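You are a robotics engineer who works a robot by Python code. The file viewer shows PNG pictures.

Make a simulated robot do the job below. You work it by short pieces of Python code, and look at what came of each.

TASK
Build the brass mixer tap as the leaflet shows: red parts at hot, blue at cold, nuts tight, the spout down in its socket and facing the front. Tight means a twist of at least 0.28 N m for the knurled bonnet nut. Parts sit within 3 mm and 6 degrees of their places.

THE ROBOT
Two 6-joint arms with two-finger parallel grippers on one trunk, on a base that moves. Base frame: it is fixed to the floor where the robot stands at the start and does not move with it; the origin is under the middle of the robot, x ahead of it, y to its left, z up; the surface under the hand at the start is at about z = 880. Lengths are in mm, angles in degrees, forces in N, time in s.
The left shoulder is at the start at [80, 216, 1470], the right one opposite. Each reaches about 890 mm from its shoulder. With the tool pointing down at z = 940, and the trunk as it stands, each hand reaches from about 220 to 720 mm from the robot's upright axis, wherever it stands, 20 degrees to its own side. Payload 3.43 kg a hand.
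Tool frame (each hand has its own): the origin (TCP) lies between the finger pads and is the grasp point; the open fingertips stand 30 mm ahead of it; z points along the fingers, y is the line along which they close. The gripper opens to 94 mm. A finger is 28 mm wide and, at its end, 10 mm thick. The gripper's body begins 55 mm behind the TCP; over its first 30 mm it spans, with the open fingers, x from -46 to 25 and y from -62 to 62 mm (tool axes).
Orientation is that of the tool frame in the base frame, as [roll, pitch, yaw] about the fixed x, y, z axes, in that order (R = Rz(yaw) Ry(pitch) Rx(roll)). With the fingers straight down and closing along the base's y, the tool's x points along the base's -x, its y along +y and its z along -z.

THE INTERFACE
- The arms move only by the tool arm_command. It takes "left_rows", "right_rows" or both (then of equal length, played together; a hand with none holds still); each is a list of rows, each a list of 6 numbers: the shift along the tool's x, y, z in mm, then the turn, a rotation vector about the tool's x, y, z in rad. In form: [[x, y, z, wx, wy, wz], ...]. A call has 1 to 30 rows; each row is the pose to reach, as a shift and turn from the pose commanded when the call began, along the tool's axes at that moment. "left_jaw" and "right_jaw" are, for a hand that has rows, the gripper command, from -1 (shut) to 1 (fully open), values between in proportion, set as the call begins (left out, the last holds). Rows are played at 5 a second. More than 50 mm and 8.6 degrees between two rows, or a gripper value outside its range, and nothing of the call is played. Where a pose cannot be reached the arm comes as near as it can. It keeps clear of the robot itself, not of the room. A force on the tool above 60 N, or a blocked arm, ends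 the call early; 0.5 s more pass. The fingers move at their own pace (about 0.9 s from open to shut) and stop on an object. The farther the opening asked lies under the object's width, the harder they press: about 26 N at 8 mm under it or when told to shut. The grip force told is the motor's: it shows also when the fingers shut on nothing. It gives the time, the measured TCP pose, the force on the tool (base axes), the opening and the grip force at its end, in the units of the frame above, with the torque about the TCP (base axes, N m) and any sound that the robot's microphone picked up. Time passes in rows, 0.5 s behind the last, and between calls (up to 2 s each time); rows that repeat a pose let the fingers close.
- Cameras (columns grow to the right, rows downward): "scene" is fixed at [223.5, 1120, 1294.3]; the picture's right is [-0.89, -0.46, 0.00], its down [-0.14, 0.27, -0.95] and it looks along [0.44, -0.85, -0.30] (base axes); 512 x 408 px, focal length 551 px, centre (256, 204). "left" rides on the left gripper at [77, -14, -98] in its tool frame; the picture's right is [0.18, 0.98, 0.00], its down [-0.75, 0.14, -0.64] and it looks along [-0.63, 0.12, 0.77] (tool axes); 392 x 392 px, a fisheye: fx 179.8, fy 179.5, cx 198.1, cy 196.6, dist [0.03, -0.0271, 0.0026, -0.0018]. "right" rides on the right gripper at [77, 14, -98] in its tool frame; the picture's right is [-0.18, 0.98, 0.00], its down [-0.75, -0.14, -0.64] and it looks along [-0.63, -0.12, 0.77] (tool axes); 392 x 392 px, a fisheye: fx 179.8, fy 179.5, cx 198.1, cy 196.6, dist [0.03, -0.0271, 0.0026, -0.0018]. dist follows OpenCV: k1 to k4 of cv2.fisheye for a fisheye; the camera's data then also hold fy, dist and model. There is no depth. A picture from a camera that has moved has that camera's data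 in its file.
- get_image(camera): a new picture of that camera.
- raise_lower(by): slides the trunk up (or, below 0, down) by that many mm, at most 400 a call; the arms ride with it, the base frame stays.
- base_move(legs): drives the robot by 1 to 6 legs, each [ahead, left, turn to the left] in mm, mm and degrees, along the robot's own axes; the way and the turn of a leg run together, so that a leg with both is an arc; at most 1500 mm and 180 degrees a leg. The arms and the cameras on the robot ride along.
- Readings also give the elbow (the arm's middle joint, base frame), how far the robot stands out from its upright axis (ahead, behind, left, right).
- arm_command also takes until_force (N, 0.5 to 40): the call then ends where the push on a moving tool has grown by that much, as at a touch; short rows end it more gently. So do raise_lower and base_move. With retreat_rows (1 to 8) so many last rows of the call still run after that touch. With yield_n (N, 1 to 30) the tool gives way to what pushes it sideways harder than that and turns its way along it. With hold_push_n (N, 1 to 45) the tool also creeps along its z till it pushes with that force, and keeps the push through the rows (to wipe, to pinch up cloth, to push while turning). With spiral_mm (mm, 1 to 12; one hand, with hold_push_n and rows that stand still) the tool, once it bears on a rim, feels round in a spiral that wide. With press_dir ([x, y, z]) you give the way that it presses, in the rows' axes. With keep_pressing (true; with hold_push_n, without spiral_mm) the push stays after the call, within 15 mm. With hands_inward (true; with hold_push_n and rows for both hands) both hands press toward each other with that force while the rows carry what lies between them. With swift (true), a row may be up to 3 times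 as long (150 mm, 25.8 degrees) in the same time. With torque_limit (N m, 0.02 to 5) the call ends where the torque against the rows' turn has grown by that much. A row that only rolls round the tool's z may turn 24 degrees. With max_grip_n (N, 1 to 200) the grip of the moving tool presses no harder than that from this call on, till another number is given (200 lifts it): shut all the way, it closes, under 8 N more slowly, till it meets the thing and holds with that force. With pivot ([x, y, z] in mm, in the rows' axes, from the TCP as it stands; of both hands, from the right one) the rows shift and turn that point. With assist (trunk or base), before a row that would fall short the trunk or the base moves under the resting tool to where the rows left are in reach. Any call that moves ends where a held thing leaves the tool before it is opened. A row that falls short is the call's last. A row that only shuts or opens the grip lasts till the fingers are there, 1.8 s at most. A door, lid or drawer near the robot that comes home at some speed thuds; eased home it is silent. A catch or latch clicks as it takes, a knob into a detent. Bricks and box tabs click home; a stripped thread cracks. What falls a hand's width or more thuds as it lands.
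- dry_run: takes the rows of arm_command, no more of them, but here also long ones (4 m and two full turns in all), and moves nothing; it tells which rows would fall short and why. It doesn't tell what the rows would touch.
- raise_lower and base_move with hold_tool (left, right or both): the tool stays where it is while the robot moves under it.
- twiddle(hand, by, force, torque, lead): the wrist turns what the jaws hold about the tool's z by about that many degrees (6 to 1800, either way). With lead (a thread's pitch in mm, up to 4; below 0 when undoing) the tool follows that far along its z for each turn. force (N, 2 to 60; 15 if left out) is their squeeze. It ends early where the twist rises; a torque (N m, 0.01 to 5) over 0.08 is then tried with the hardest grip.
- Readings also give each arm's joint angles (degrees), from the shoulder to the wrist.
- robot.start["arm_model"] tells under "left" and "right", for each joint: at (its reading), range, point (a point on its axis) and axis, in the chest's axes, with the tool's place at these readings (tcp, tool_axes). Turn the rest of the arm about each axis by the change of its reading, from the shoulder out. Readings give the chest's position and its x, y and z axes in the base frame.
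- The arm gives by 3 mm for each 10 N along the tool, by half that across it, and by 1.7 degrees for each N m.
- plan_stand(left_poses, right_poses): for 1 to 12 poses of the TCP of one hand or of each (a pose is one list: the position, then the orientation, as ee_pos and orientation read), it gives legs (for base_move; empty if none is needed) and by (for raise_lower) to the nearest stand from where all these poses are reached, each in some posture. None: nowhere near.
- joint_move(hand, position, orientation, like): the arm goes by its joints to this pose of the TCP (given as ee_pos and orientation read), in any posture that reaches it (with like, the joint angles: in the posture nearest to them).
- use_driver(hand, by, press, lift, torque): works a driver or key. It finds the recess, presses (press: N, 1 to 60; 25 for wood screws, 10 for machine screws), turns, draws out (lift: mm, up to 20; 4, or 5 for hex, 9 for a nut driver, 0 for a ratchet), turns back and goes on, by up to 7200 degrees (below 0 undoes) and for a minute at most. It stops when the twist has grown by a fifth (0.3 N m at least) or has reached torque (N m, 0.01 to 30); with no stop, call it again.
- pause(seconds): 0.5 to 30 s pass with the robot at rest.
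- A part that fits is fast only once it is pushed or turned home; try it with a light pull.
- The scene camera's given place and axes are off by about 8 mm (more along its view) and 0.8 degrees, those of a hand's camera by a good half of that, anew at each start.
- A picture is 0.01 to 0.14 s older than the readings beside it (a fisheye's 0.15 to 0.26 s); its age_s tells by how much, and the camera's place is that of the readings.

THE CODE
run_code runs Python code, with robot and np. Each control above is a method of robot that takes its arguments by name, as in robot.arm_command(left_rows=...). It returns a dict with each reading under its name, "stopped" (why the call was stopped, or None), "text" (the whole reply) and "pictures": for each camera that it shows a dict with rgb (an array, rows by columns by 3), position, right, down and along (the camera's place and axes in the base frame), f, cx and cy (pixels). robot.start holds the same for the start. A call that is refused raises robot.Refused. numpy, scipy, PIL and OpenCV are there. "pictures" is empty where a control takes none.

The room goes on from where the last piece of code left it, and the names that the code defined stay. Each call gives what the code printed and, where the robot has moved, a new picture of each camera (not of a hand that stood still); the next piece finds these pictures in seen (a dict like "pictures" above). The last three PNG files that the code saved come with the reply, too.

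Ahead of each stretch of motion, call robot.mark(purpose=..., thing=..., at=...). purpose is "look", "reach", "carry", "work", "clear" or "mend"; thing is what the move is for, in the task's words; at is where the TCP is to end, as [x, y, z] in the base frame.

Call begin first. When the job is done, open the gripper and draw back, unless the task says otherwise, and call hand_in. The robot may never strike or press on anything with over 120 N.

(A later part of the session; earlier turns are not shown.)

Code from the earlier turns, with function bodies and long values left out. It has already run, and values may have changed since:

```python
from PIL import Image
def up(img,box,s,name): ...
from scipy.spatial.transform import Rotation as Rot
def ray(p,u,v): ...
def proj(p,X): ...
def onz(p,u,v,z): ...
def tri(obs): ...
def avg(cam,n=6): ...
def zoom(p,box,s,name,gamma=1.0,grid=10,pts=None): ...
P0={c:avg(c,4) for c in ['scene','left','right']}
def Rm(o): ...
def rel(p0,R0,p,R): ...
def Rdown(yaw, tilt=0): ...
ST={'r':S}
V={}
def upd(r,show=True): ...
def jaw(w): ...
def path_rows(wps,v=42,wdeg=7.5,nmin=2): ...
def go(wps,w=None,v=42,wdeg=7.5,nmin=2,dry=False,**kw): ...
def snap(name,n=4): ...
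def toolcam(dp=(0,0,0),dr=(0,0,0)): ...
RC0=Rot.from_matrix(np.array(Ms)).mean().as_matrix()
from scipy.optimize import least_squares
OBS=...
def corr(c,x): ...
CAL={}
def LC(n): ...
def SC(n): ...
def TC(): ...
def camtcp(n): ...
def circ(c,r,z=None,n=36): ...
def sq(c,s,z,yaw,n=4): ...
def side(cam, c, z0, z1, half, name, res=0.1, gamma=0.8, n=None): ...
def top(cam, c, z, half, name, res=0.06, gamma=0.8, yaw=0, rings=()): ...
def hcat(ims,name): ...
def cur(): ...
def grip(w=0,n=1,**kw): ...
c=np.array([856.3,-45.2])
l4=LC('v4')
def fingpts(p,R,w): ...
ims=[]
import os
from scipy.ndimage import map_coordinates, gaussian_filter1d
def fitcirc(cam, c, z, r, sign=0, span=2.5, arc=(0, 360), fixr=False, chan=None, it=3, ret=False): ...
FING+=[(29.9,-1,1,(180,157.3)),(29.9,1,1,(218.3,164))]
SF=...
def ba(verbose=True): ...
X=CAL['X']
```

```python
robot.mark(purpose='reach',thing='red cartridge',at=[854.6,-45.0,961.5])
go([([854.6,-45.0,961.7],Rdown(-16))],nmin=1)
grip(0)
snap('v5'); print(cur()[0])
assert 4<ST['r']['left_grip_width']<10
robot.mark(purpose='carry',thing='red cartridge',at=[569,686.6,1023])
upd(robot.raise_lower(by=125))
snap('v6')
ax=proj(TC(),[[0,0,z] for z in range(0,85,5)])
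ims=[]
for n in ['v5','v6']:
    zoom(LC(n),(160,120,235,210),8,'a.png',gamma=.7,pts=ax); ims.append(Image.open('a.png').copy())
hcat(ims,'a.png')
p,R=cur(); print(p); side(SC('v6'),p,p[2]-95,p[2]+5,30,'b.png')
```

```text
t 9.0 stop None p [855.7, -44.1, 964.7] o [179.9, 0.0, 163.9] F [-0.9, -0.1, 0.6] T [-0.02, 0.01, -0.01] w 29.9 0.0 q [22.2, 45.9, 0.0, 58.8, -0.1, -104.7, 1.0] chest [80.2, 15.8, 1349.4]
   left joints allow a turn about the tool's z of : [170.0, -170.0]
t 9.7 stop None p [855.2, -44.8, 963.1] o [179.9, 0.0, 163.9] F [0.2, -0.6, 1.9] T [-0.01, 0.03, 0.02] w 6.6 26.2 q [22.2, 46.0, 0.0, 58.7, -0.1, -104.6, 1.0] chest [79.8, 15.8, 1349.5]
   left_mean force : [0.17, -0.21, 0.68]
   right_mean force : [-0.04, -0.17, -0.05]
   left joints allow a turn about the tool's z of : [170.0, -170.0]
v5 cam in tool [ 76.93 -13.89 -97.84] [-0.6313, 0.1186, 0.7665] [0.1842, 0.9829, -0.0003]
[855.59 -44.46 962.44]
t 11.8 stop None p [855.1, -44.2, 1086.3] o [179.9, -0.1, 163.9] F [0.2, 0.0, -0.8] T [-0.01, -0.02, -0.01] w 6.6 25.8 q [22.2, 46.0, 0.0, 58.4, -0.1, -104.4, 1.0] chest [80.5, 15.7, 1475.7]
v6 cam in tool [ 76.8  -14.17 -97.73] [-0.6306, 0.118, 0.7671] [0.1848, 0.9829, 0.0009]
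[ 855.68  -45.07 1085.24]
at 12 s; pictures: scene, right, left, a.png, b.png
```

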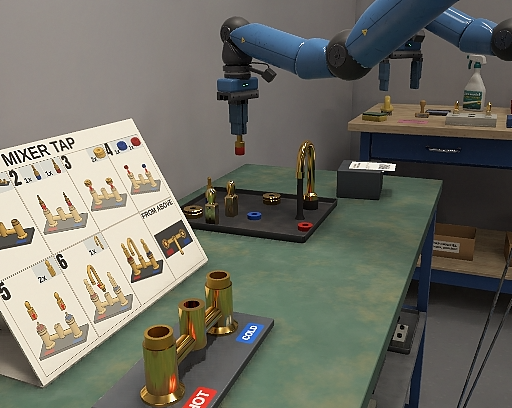

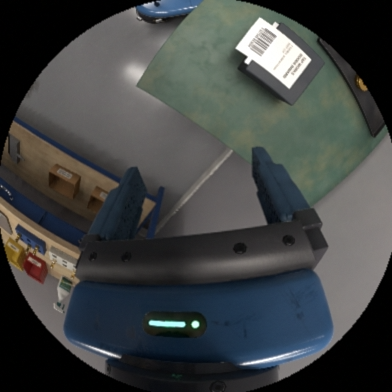

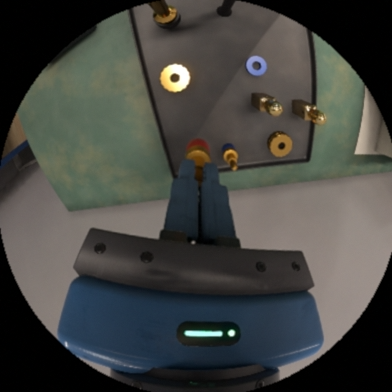

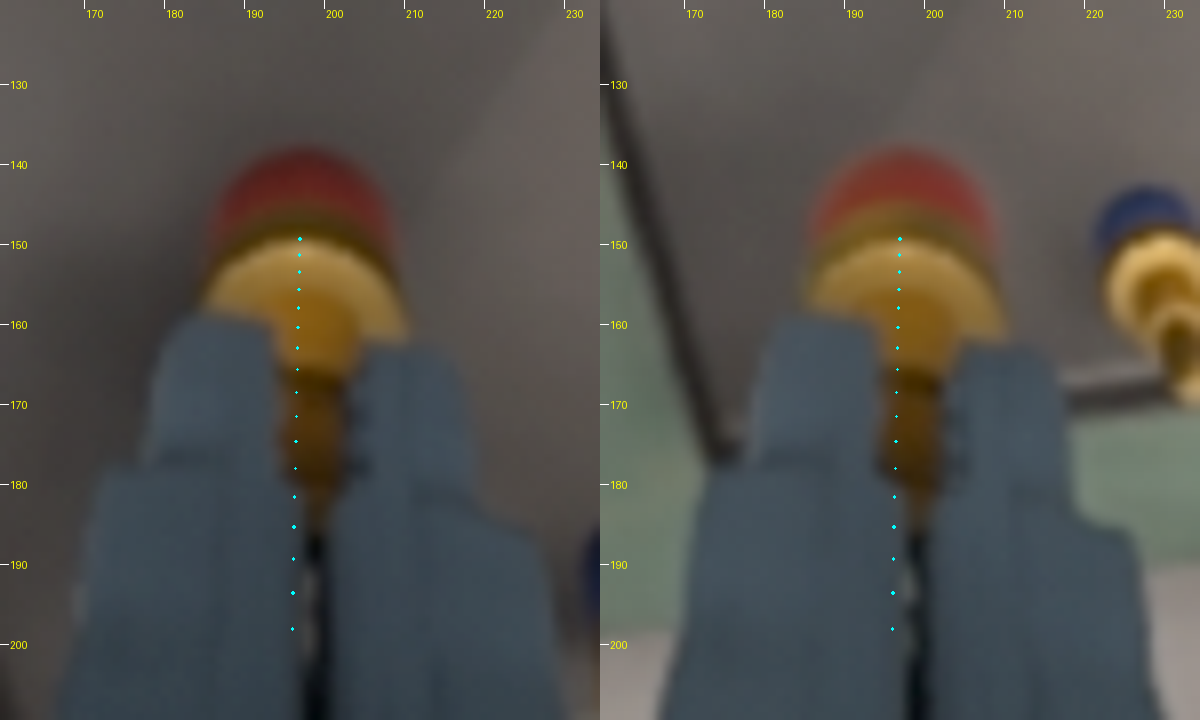

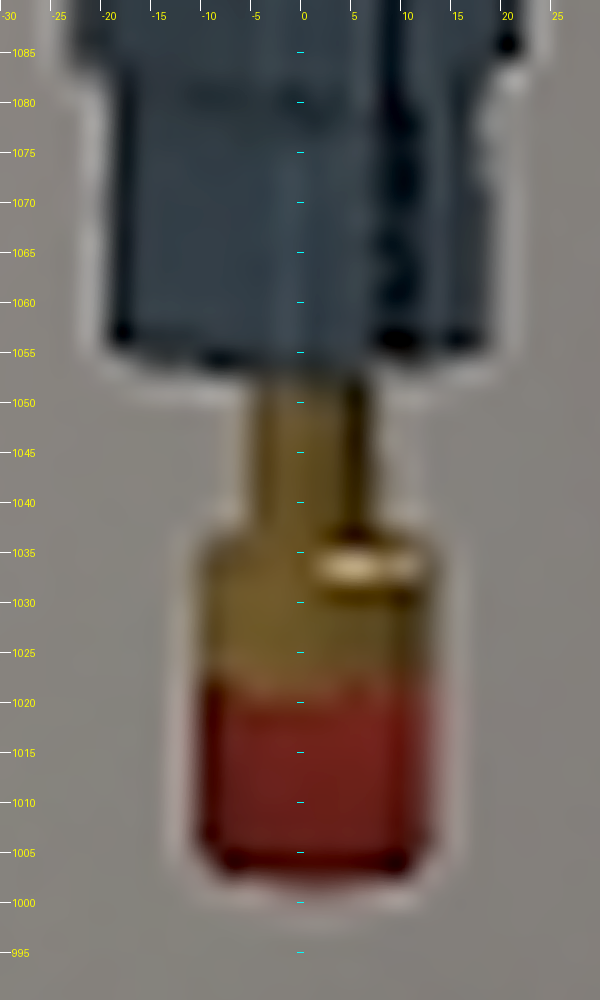

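```python
YAW=5.2
HOT=X['hot'].copy();COLD=X['cold'].copy();MID=X['mid'].copy()
go([([715,315,1082],Rdown(-5,10)),([HOT[0],HOT[1],1070],Rdown(YAW))])
snap('v7'); p,R=cur(); print(p)
l7=LC('v7')
hcat([top(l7,HOT,HOT[2],25,None,res=.08,rings=(12.3,16.7)),top(l7,HOT,p[2]-82,25,None,res=.08,rings=(12,))],'a.png')
side(SC('v7'),HOT,950,1050,35,'b.png')
top(l7,HOT,p[2]-52,25,'c.png',res=.08,rings=(12,))
```

```text
t 14.6 stop stopped in row 11 (left hand): the held thing left the tool; the commanded pose is now the measured one p [706.7, 336.3, 1083.6] o [-179.9, 9.5, 175.4] F [-0.4, 0.0, 0.1] T [0.02, 0.03, 0.0] w 0.0 20.2 q [67.0, 19.5, 0.0, 103.0, 5.7, -114.4, -29.6] chest [79.9, 15.1, 1475.9]
   left joints allow a turn about the tool's z of : [140.0, -200.0]
   heard : thud
   stopped in row 11 (left hand) : the held thing left the tool; the commanded pose is now the measured one
v7 cam in tool [ 77.13 -14.64 -97.97] [-0.6307, 0.1195, 0.7668] [0.1854, 0.9827, -0.0006]
[ 705.93  334.21 1083.4 ]
at 15 s; pictures: scene, left, a.png, b.png, c.png
```

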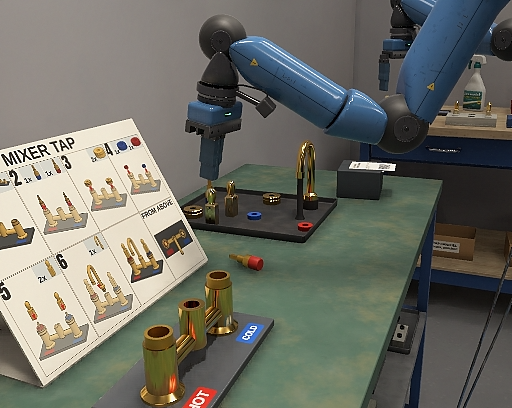

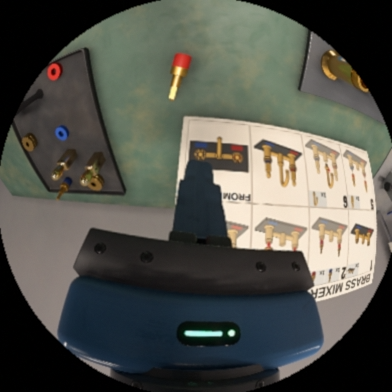

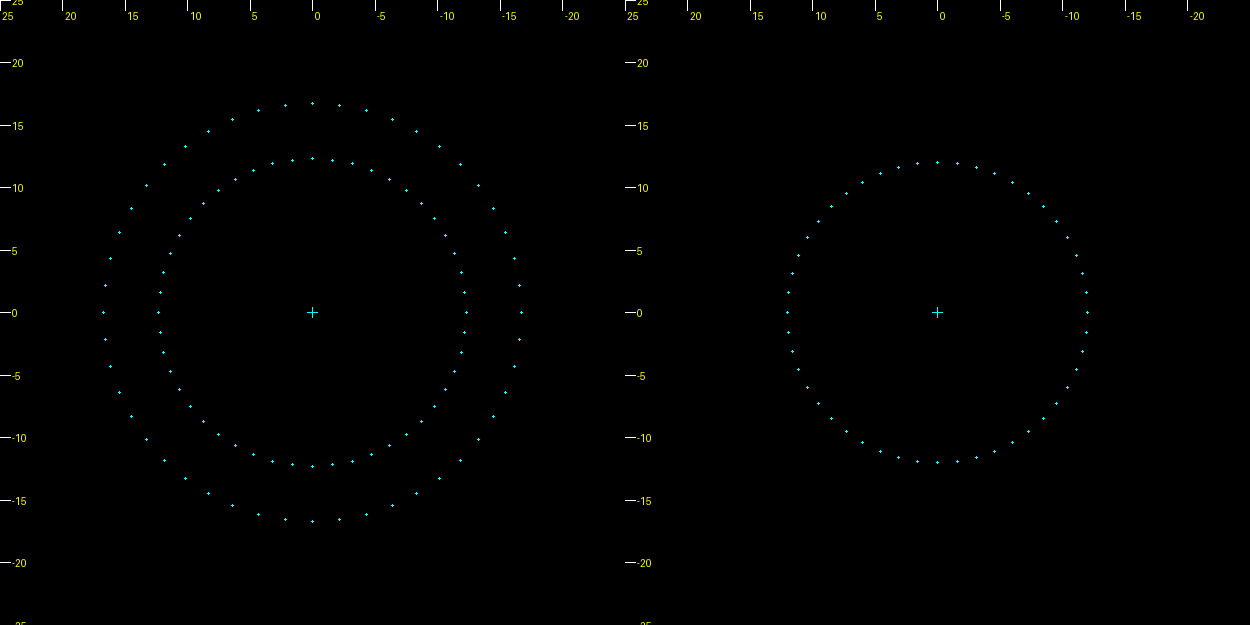

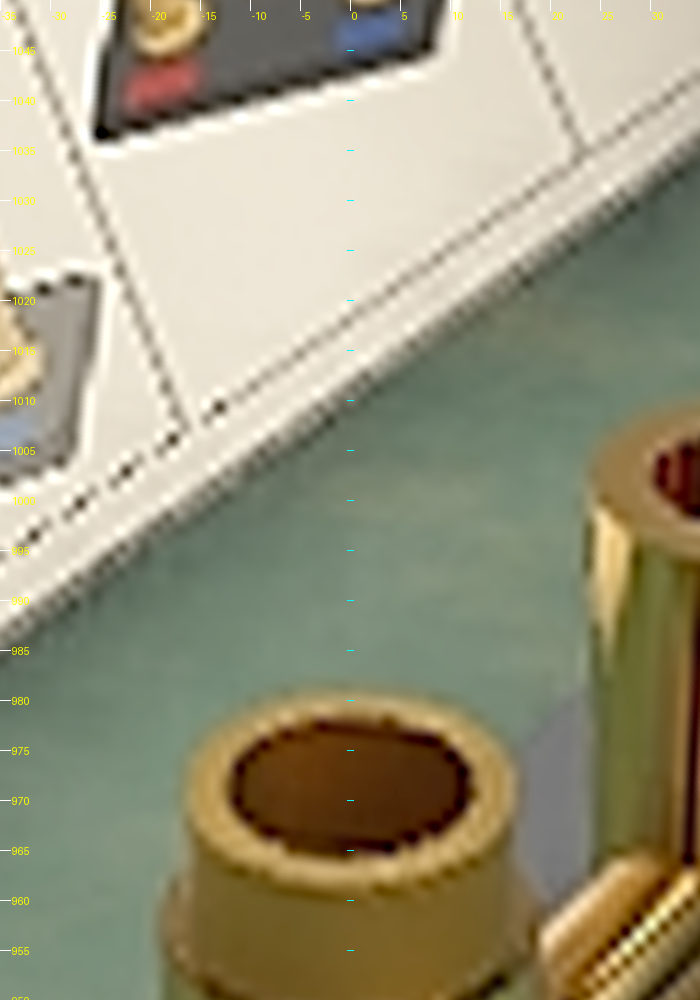

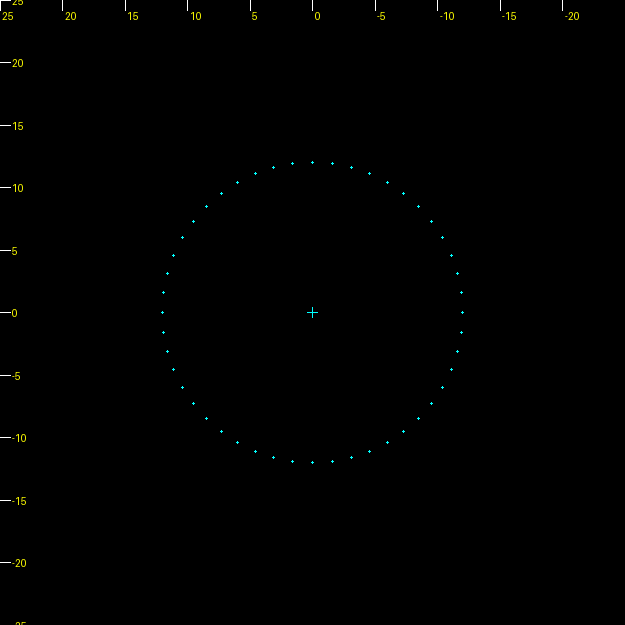

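```python
print(ST['r']['text'])
s7=SC('v7')
d=np.abs(V['v7']['scene']['rgb'].astype(float)-V['v2']['scene']['rgb']).max(2)
a=Image.fromarray(np.clip(d*4,0,255).astype(np.uint8)).resize((768,612)).convert('RGB')
zoom(s7,(215,240,275,285),12,'a.png'); hcat([a,Image.open('a.png').copy()],'a.png')
zoom(l7,(165,145,240,250),9,'b.png',gamma=.5); b=Image.open('b.png').copy()
zoom(s7,(185,120,240,190),13,'b.png',gamma=.6); hcat([b,Image.open('b.png').copy()],'b.png')
c=onz(l7,179,75,889); print(c)
top(l7,c,889,50,'c.png',res=.1)
```

```text
time: 14.6
left_ee_pos: [706.7, 336.3, 1083.6]
left_orientation: [-179.9, 9.5, 175.4]
left_ft_force: [-0.4, 0.0, 0.1]
left_ft_torque: [0.02, 0.03, 0.0]
left_grip_width: 0.0
left_grip_force: 20.2
left_joint angles: [67.0, 19.5, 0.0, 103.0, 5.7, -114.4, -29.6]
left_elbow: [417.4, 203.8, 1145.1]
right_ee_pos: [561.4, -441.0, 1165.1]
right_orientation: [-180.0, -0.1, 140.6]
right_ft_force: [1.1, -0.5, 0.6]
right_ft_torque: [0.0, 0.02, -0.03]
right_grip_width: 93.9
right_grip_force: 0.1
right_joint angles: [-16.0, 49.9, 0.0, 65.1, 0.0, -115.0, 16.0]
right_elbow: [282.2, -320.3, 1269.4]
left joints allow a turn about the tool's z of: [140.0, -200.0]
trunk travel left (down, up): [-807.0, 33.0]
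robot x, y, heading: [82.1, 19.3, -39.1]
stands out: [711.0, 389.0, 691.0, 378.0]
chest position: [79.9, 15.1, 1475.9]
chest axes: [[0.7741, -0.6331, -0.0009], [0.6331, 0.7741, 0.0001], [0.0006, -0.0006, 1.0]]
heard: thud
stopped in row 11 (left hand): the held thing left the tool; the commanded pose is now the measured one
[665.36 296.85 889.  ]
at 15 s; pictures: a.png, b.png, c.png
```

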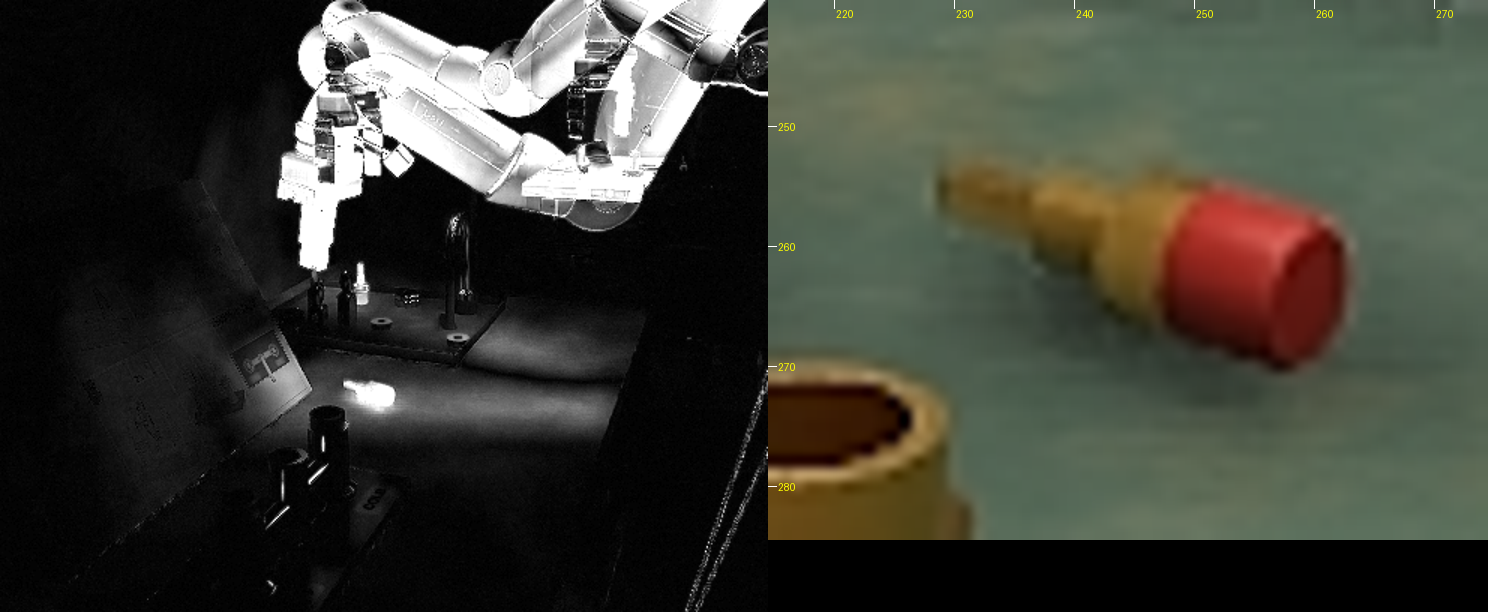

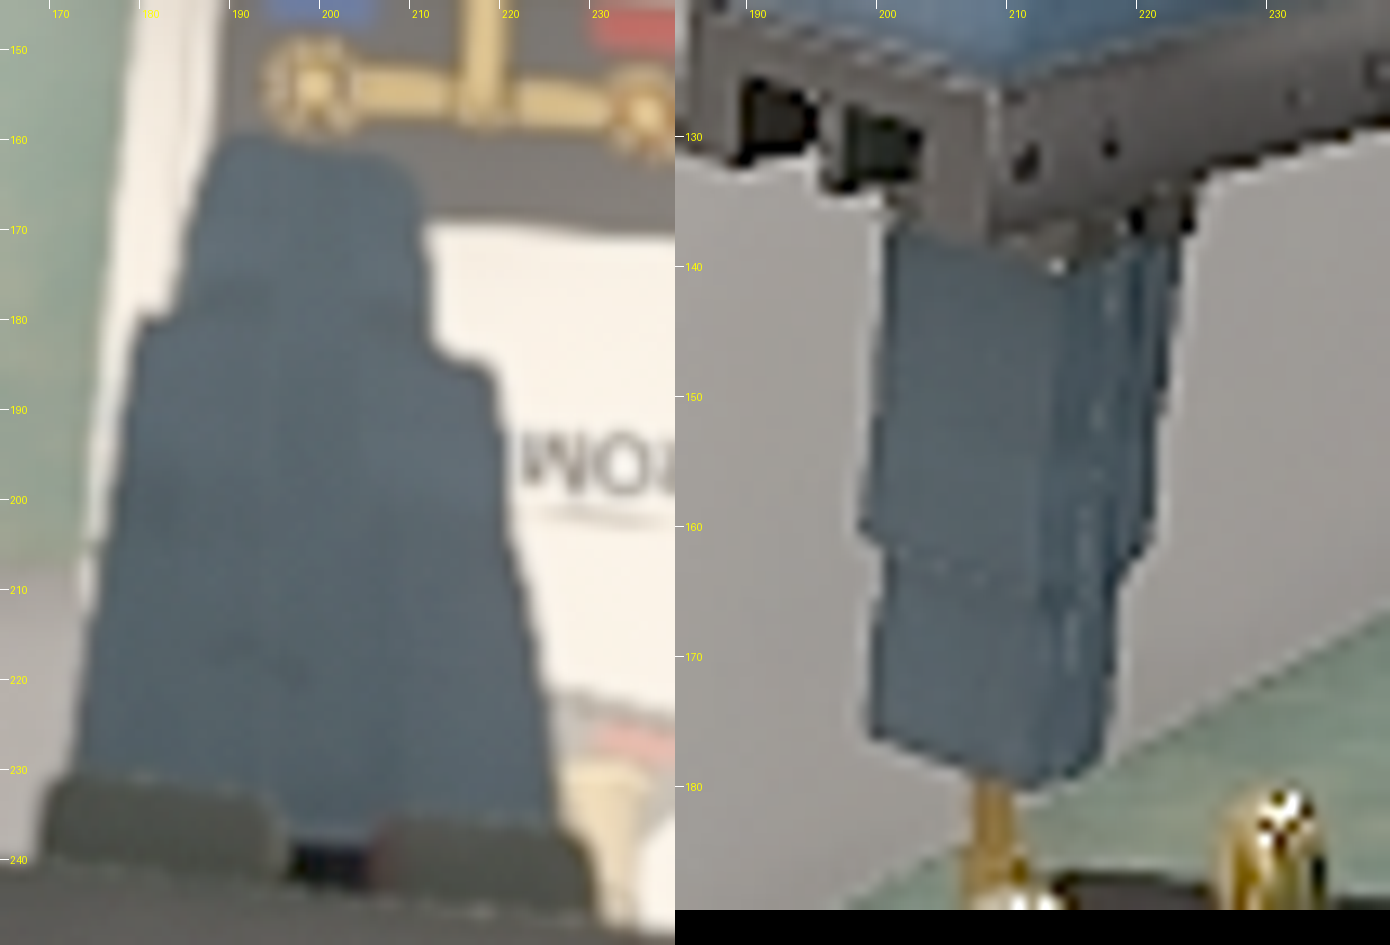

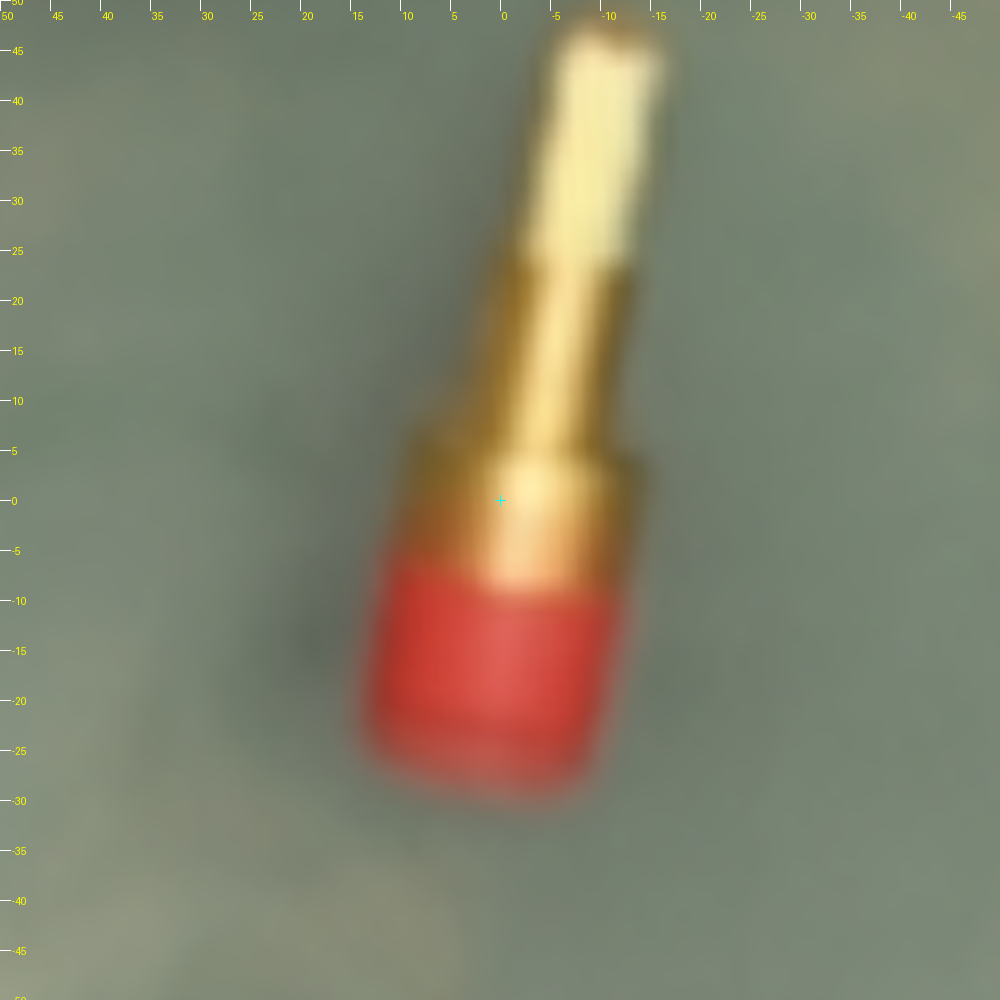

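```python
snap('v7b'); l7=LC('v7b'); s7=SC('v7b')
print(np.abs(V['v7b']['scene']['rgb'][245:275,220:270].astype(float)-V['v7']['scene']['rgb'][245:275,220:270]).max())
c=np.array([665.36,296.85,889])
hcat([top(l7,c,890,55,None,res=.16),top(s7,c,890,55,None,res=.16)],'a.png')
# hand outline seen from the side, to know its real extent
p,R=camtcp('v0')
side(SC('v0'),p,950,1250,150,'b.png',res=.3,n=[0,-1,0])
p,R=camtcp('v1'); side(SC('v1'),p,1075,1375,150,'c.png',res=.3,n=-R[:,1])
```

```text
v7b cam in tool [ 77.22 -14.46 -98.01] [-0.6308, 0.1195, 0.7667] [0.1855, 0.9826, -0.0006]
81.0
at 15 s; pictures: a.png, b.png, c.png
```

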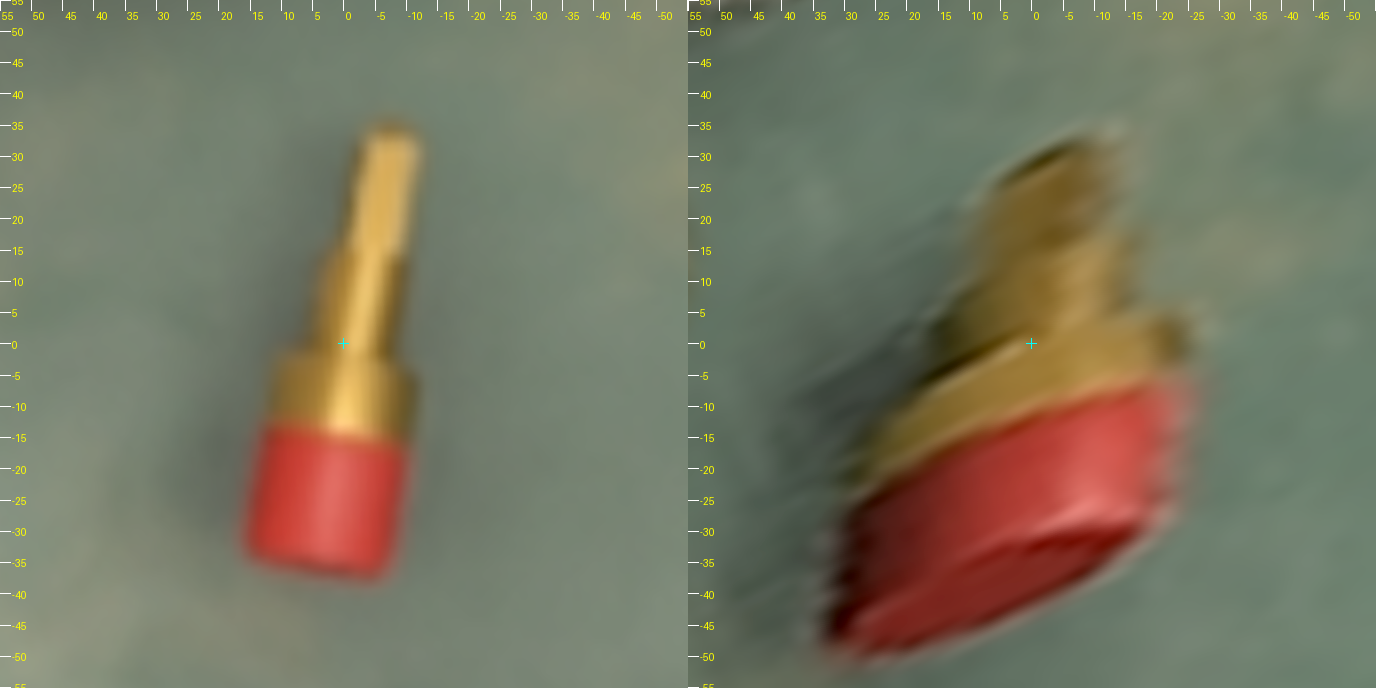

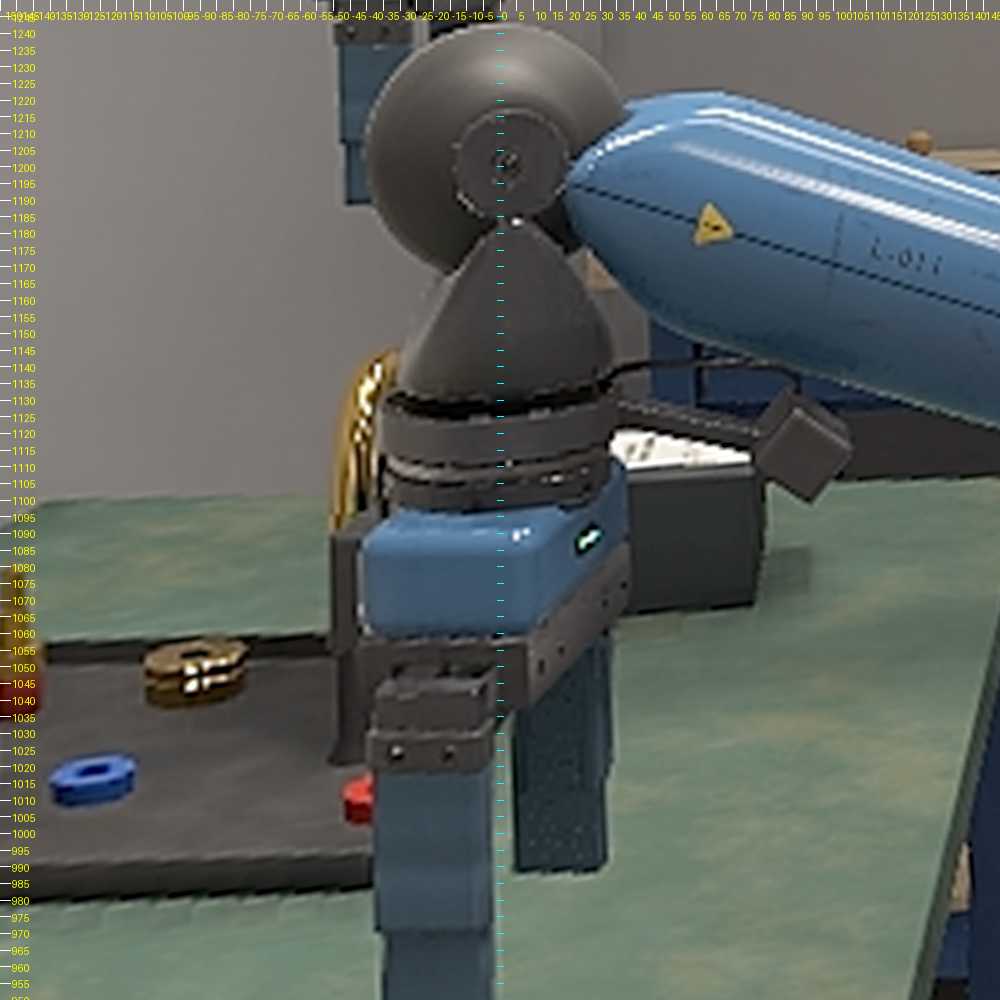

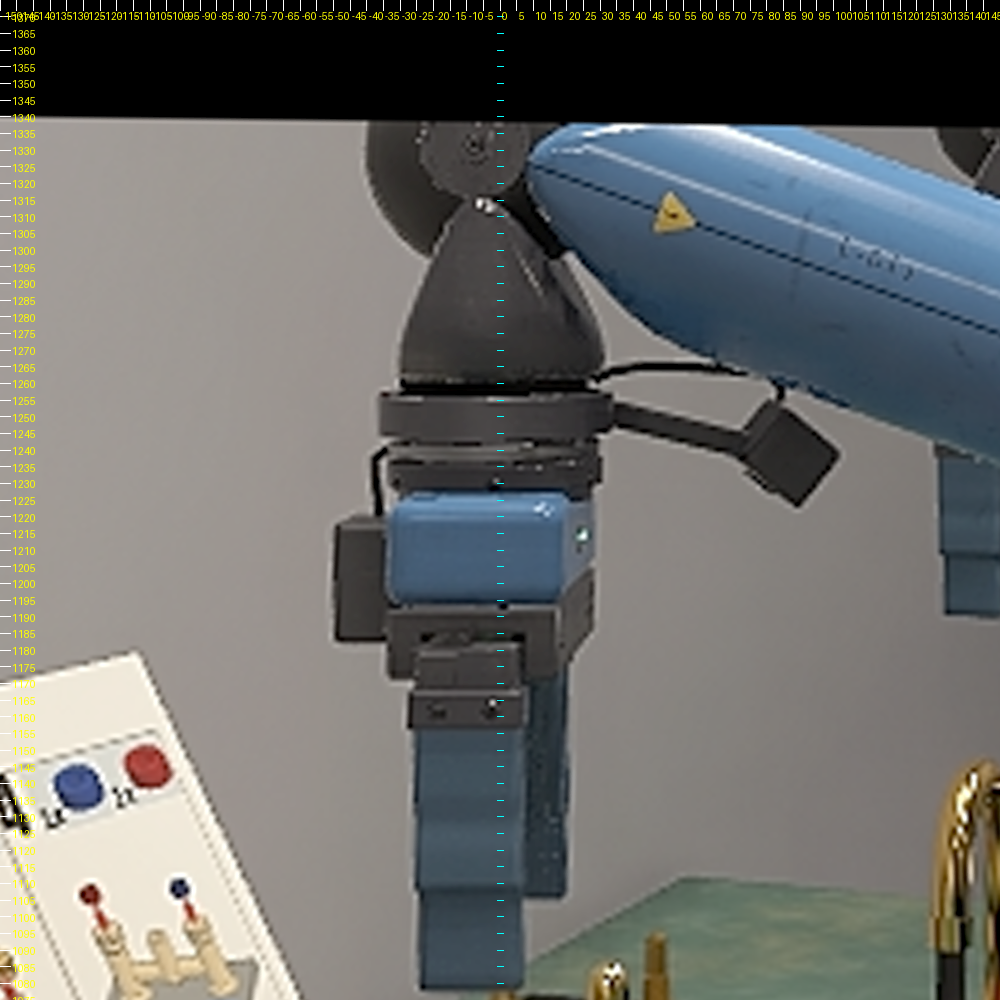

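```python
snap('v7c'); l7=LC('v7c'); s7=SC('v7c')
print(np.abs(V['v7b']['scene']['rgb'][245:275,220:270].astype(float)-V['v7c']['scene']['rgb'][245:275,220:270]).max())
def cart(foot,d,ref=(0,0,1)):
    d=np.array(d,float); d/=np.linalg.norm(d); e1=np.cross(d,ref); e1/=np.linalg.norm(e1); e2=np.cross(d,e1)
    a=np.radians(np.arange(0,360,20)); P=[]
    for h,r in [(0,11.8),(30,11.8),(48.5,6.5)]: P+=list(foot+d*h+r*(np.outer(np.cos(a),e1)+np.outer(np.sin(a),e2)))
    P+=[foot+d*70+3.5*(i*e1+j*e2) for i in(-1,1) for j in(-1,1)]
    return np.array(P)
foot=np.array([630.3,301.7,889]); dd=np.array([np.cos(np.radians(-10.4)),np.sin(np.radians(-10.4)),0])
zoom(s7,(222,243,278,283),16,'a.png',pts=proj(s7,cart(foot,dd)))
zoom(l7,(155,35,205,105),12,'b.png',pts=proj(l7,cart(foot,dd)))
zoom(l7,(0,0,392,260),3.2,'c.png',grid=20)
```

```text
v7c cam in tool [ 77.22 -14.46 -98.01] [-0.6308, 0.1195, 0.7667] [0.1855, 0.9826, -0.0006]
2.0
at 15 s; pictures: a.png, b.png, c.png
```

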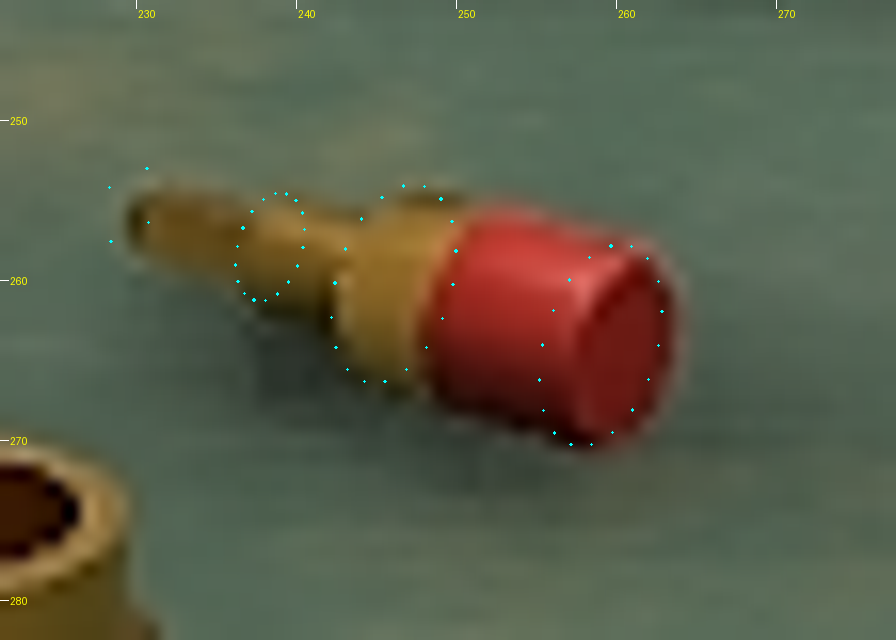

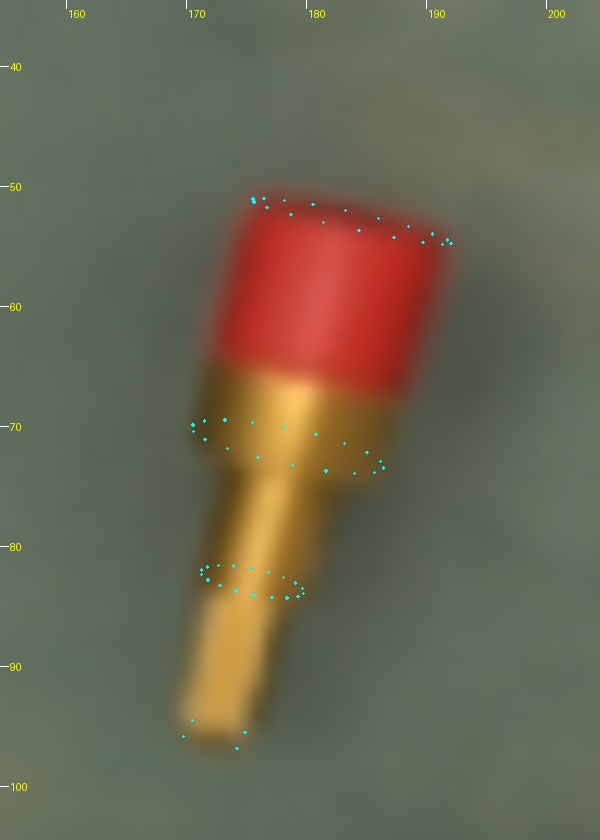

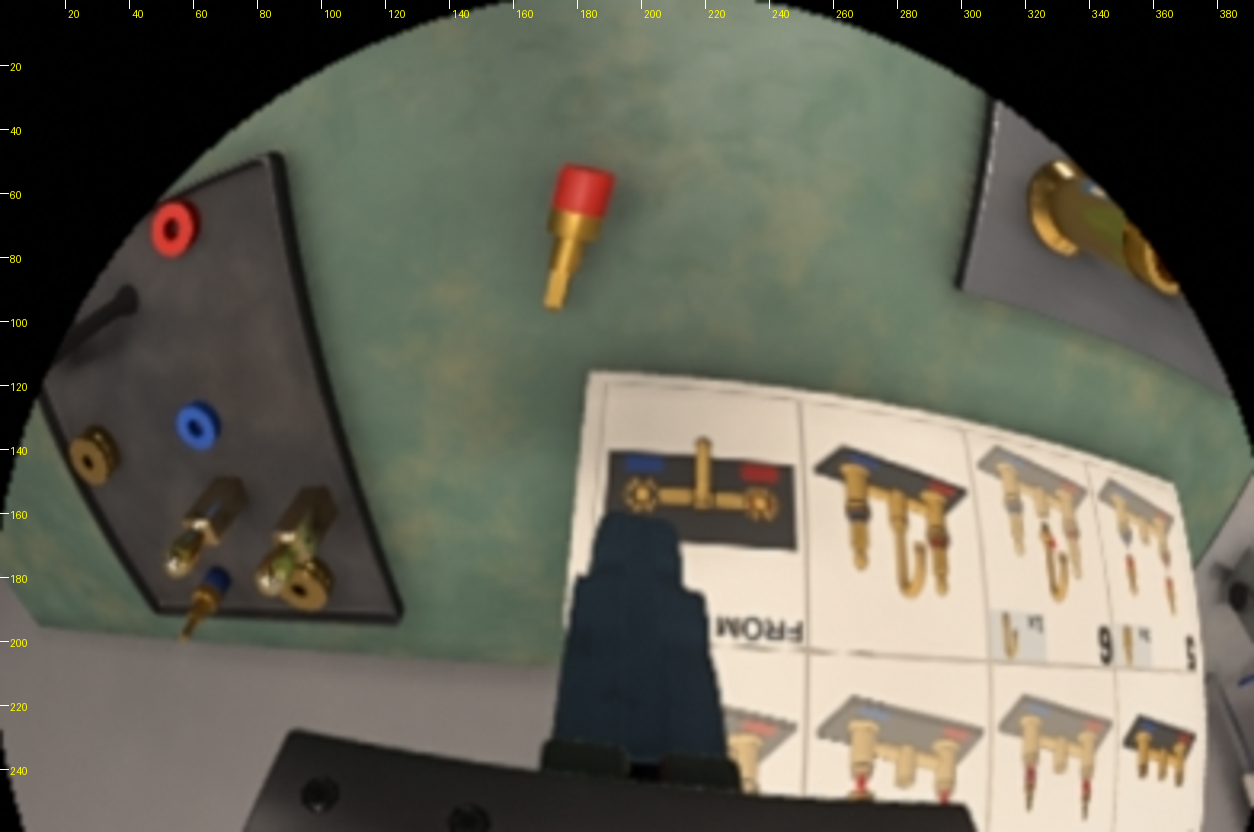

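```python
foot=np.array([629.4,302.0,888.3]); g=foot+dd*53.6; g[2]=911.3
Rg=Rdown(-10.4,-12)
robot.mark(purpose='mend',thing='red cartridge',at=list(g))
go([(g-Rg[:,2]*28,Rg)],w=36,v=35)
snap('v8'); p,R=cur(); print(p,g-Rg[:,2]*28)
l8=LC('v8'); s8=SC('v8')
fp=fingpts(g,Rg,15)
zoom(l8,(150,80,250,200),8,'a.png',pts=proj(l8,np.vstack([cart(foot,dd),fp])))
zoom(s8,(205,215,278,283),13,'b.png',pts=proj(s8,fingpts(p,R,36)))
zoom(l7,(185,132,305,200),10,'c.png')
```

```text
t 16.3 stop None p [686.1, 293.0, 938.1] o [-179.9, -12.1, 169.8] F [0.0, 0.6, 0.0] T [0.01, -0.07, 0.04] w 36.0 0.0 q [58.1, 19.3, 0.0, 76.2, -6.0, -106.1, -30.2] chest [81.1, 15.1, 1474.6]
   left joints allow a turn about the tool's z of : [140.0, -200.0]
v8 cam in tool [ 76.95 -14.27 -97.9 ] [-0.6314, 0.1176, 0.7665] [0.1836, 0.983, 0.0004]
[686.01 291.92 937.65] [687.85 291.27 938.69]
at 16 s; pictures: scene, left, a.png, b.png, c.png
```

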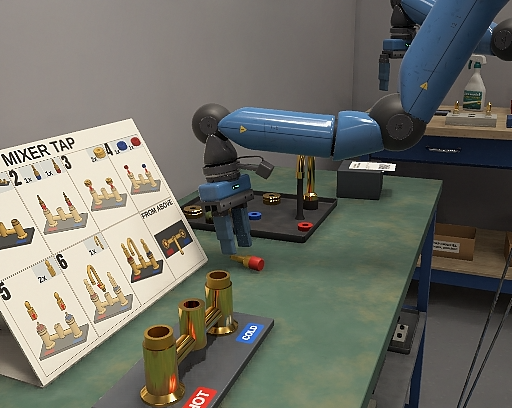

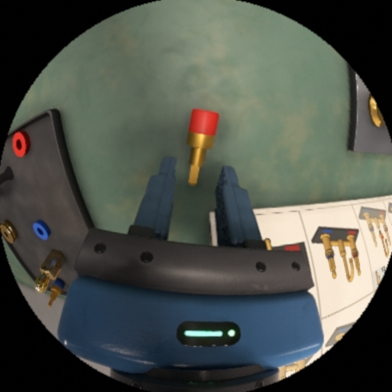

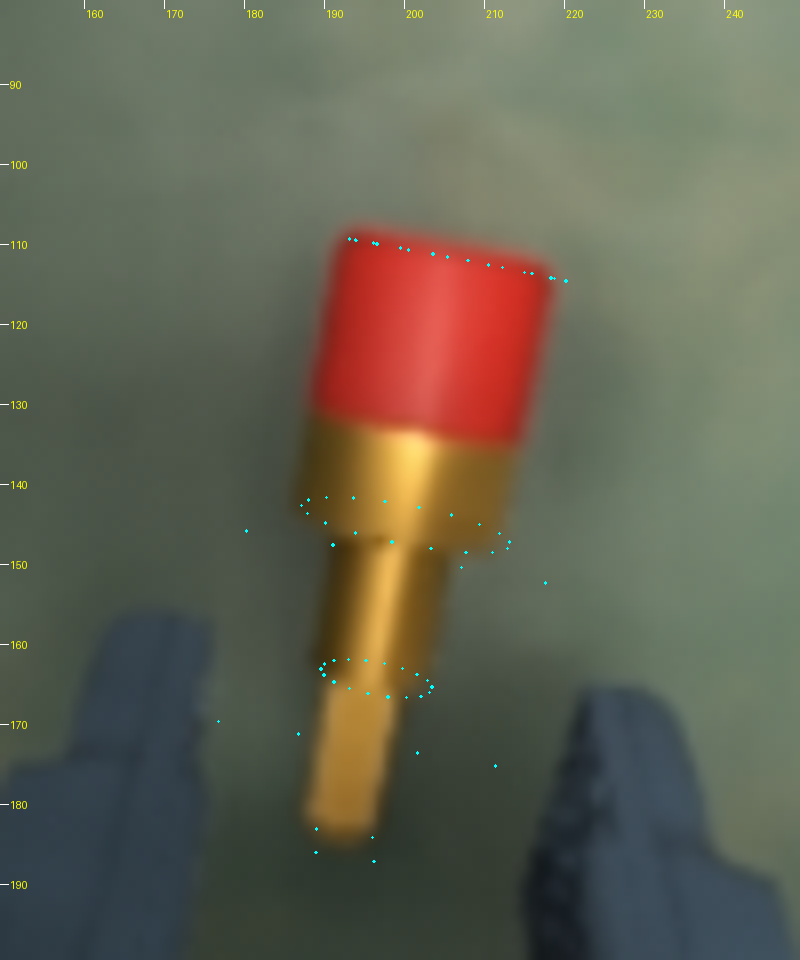

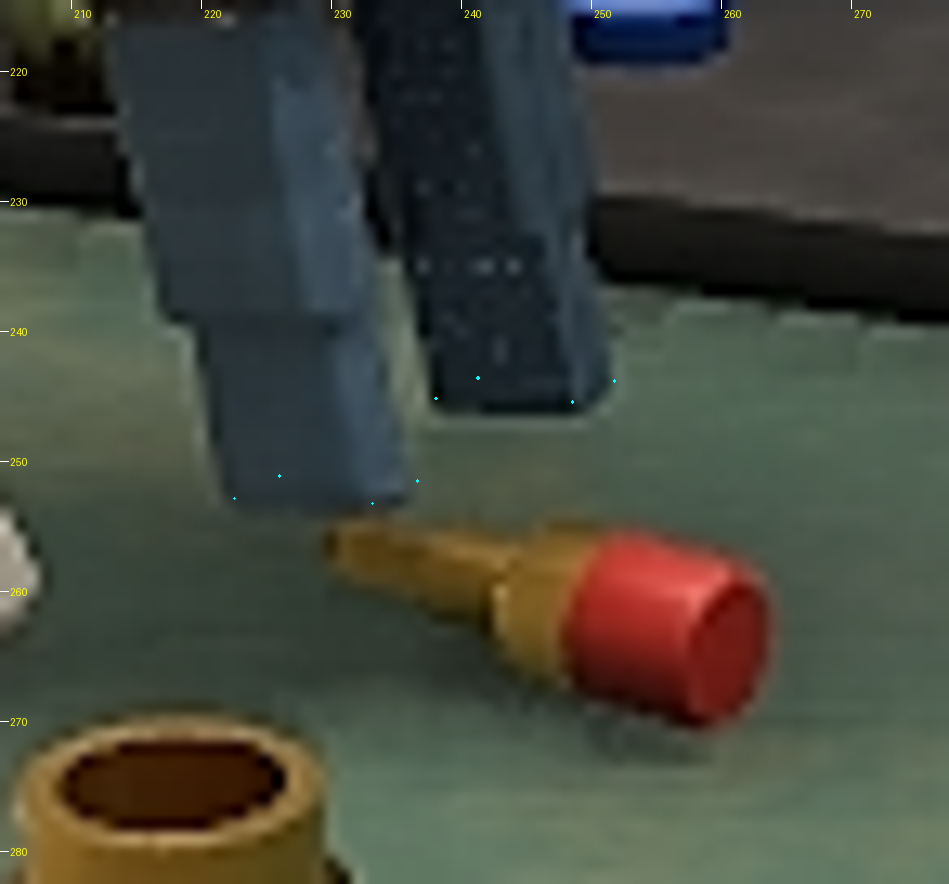

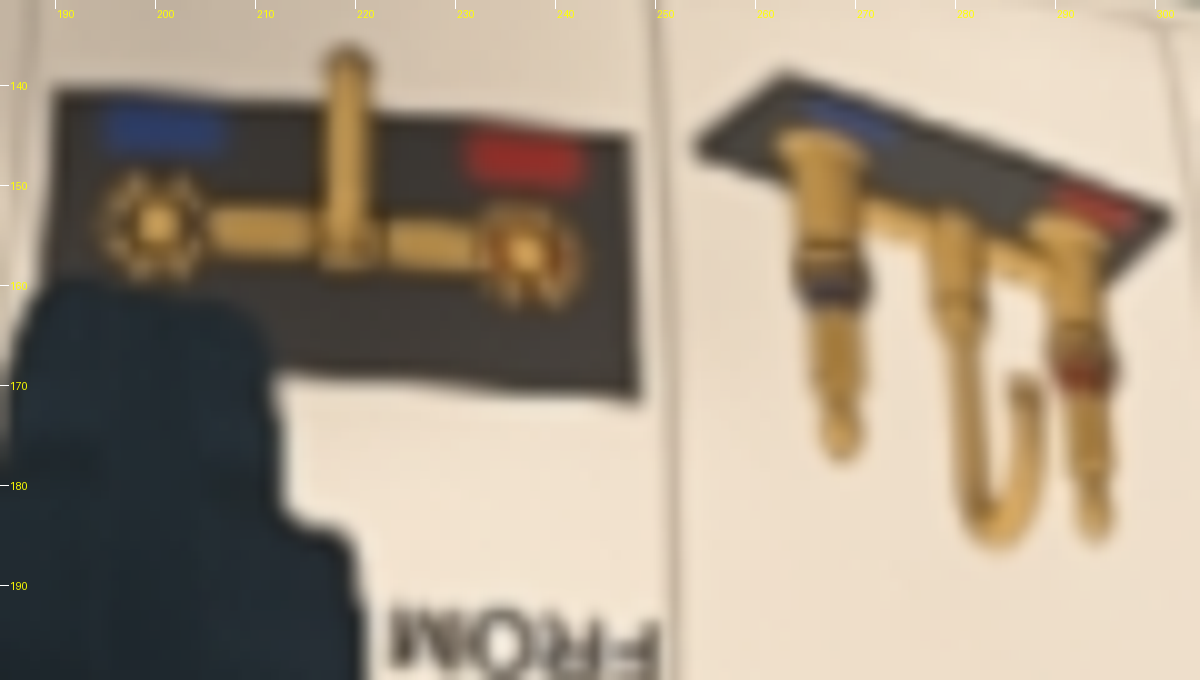

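```python
g2=g-Rg[:,1]*1.2
go([(g2,Rg)],v=8,until_force=6)
snap('v9a'); print(cur()[0],g2)
grip(0)
snap('v9'); p,R=cur(); print(p)
ims=[]
for n in ['v9a','v9']:
    zoom(LC(n),(160,100,240,210),8,'a.png',pts=proj(LC(n),cart(foot,dd))); ims.append(Image.open('a.png').copy())
hcat(ims,'a.png')
zoom(SC('v9'),(205,215,278,283),13,'b.png',gamma=.8)
```

```text
t 18.0 stop None p [683.1, 290.9, 913.3] o [180.0, -12.0, 169.3] F [0.7, 0.3, -0.3] T [0.02, 0.03, 0.01] w 36.2 0.1 q [58.0, 19.1, 0.0, 71.8, -5.9, -101.3, -30.1] chest [81.1, 15.0, 1474.6]
   left joints allow a turn about the tool's z of : [140.0, -200.0]
v9a cam in tool [ 76.82 -14.04 -97.78] [-0.631, 0.118, 0.7668] [0.1837, 0.983, -0.0001]
[683.59 290.62 912.3 ] [681.9  291.14 911.3 ]
t 18.7 stop None p [683.2, 292.7, 912.1] o [-180.0, -11.9, 169.3] F [-0.1, -0.4, 0.7] T [-0.01, 0.02, 0.02] w 12.5 26.0 q [58.1, 19.1, 0.0, 71.8, -5.9, -101.3, -30.2] chest [80.9, 15.1, 1474.6]
   left_mean force : [0.1, -0.63, 1.06]
   right_mean force : [0.36, -0.04, 0.11]
   left joints allow a turn about the tool's z of : [140.0, -200.0]
v9 cam in tool [ 76.82 -14.11 -97.96] [-0.6306, 0.1178, 0.7671] [0.1841, 0.9829, 0.0005]
[683.79 292.13 911.79]
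at 19 s; pictures: scene, left, a.png, b.png
```

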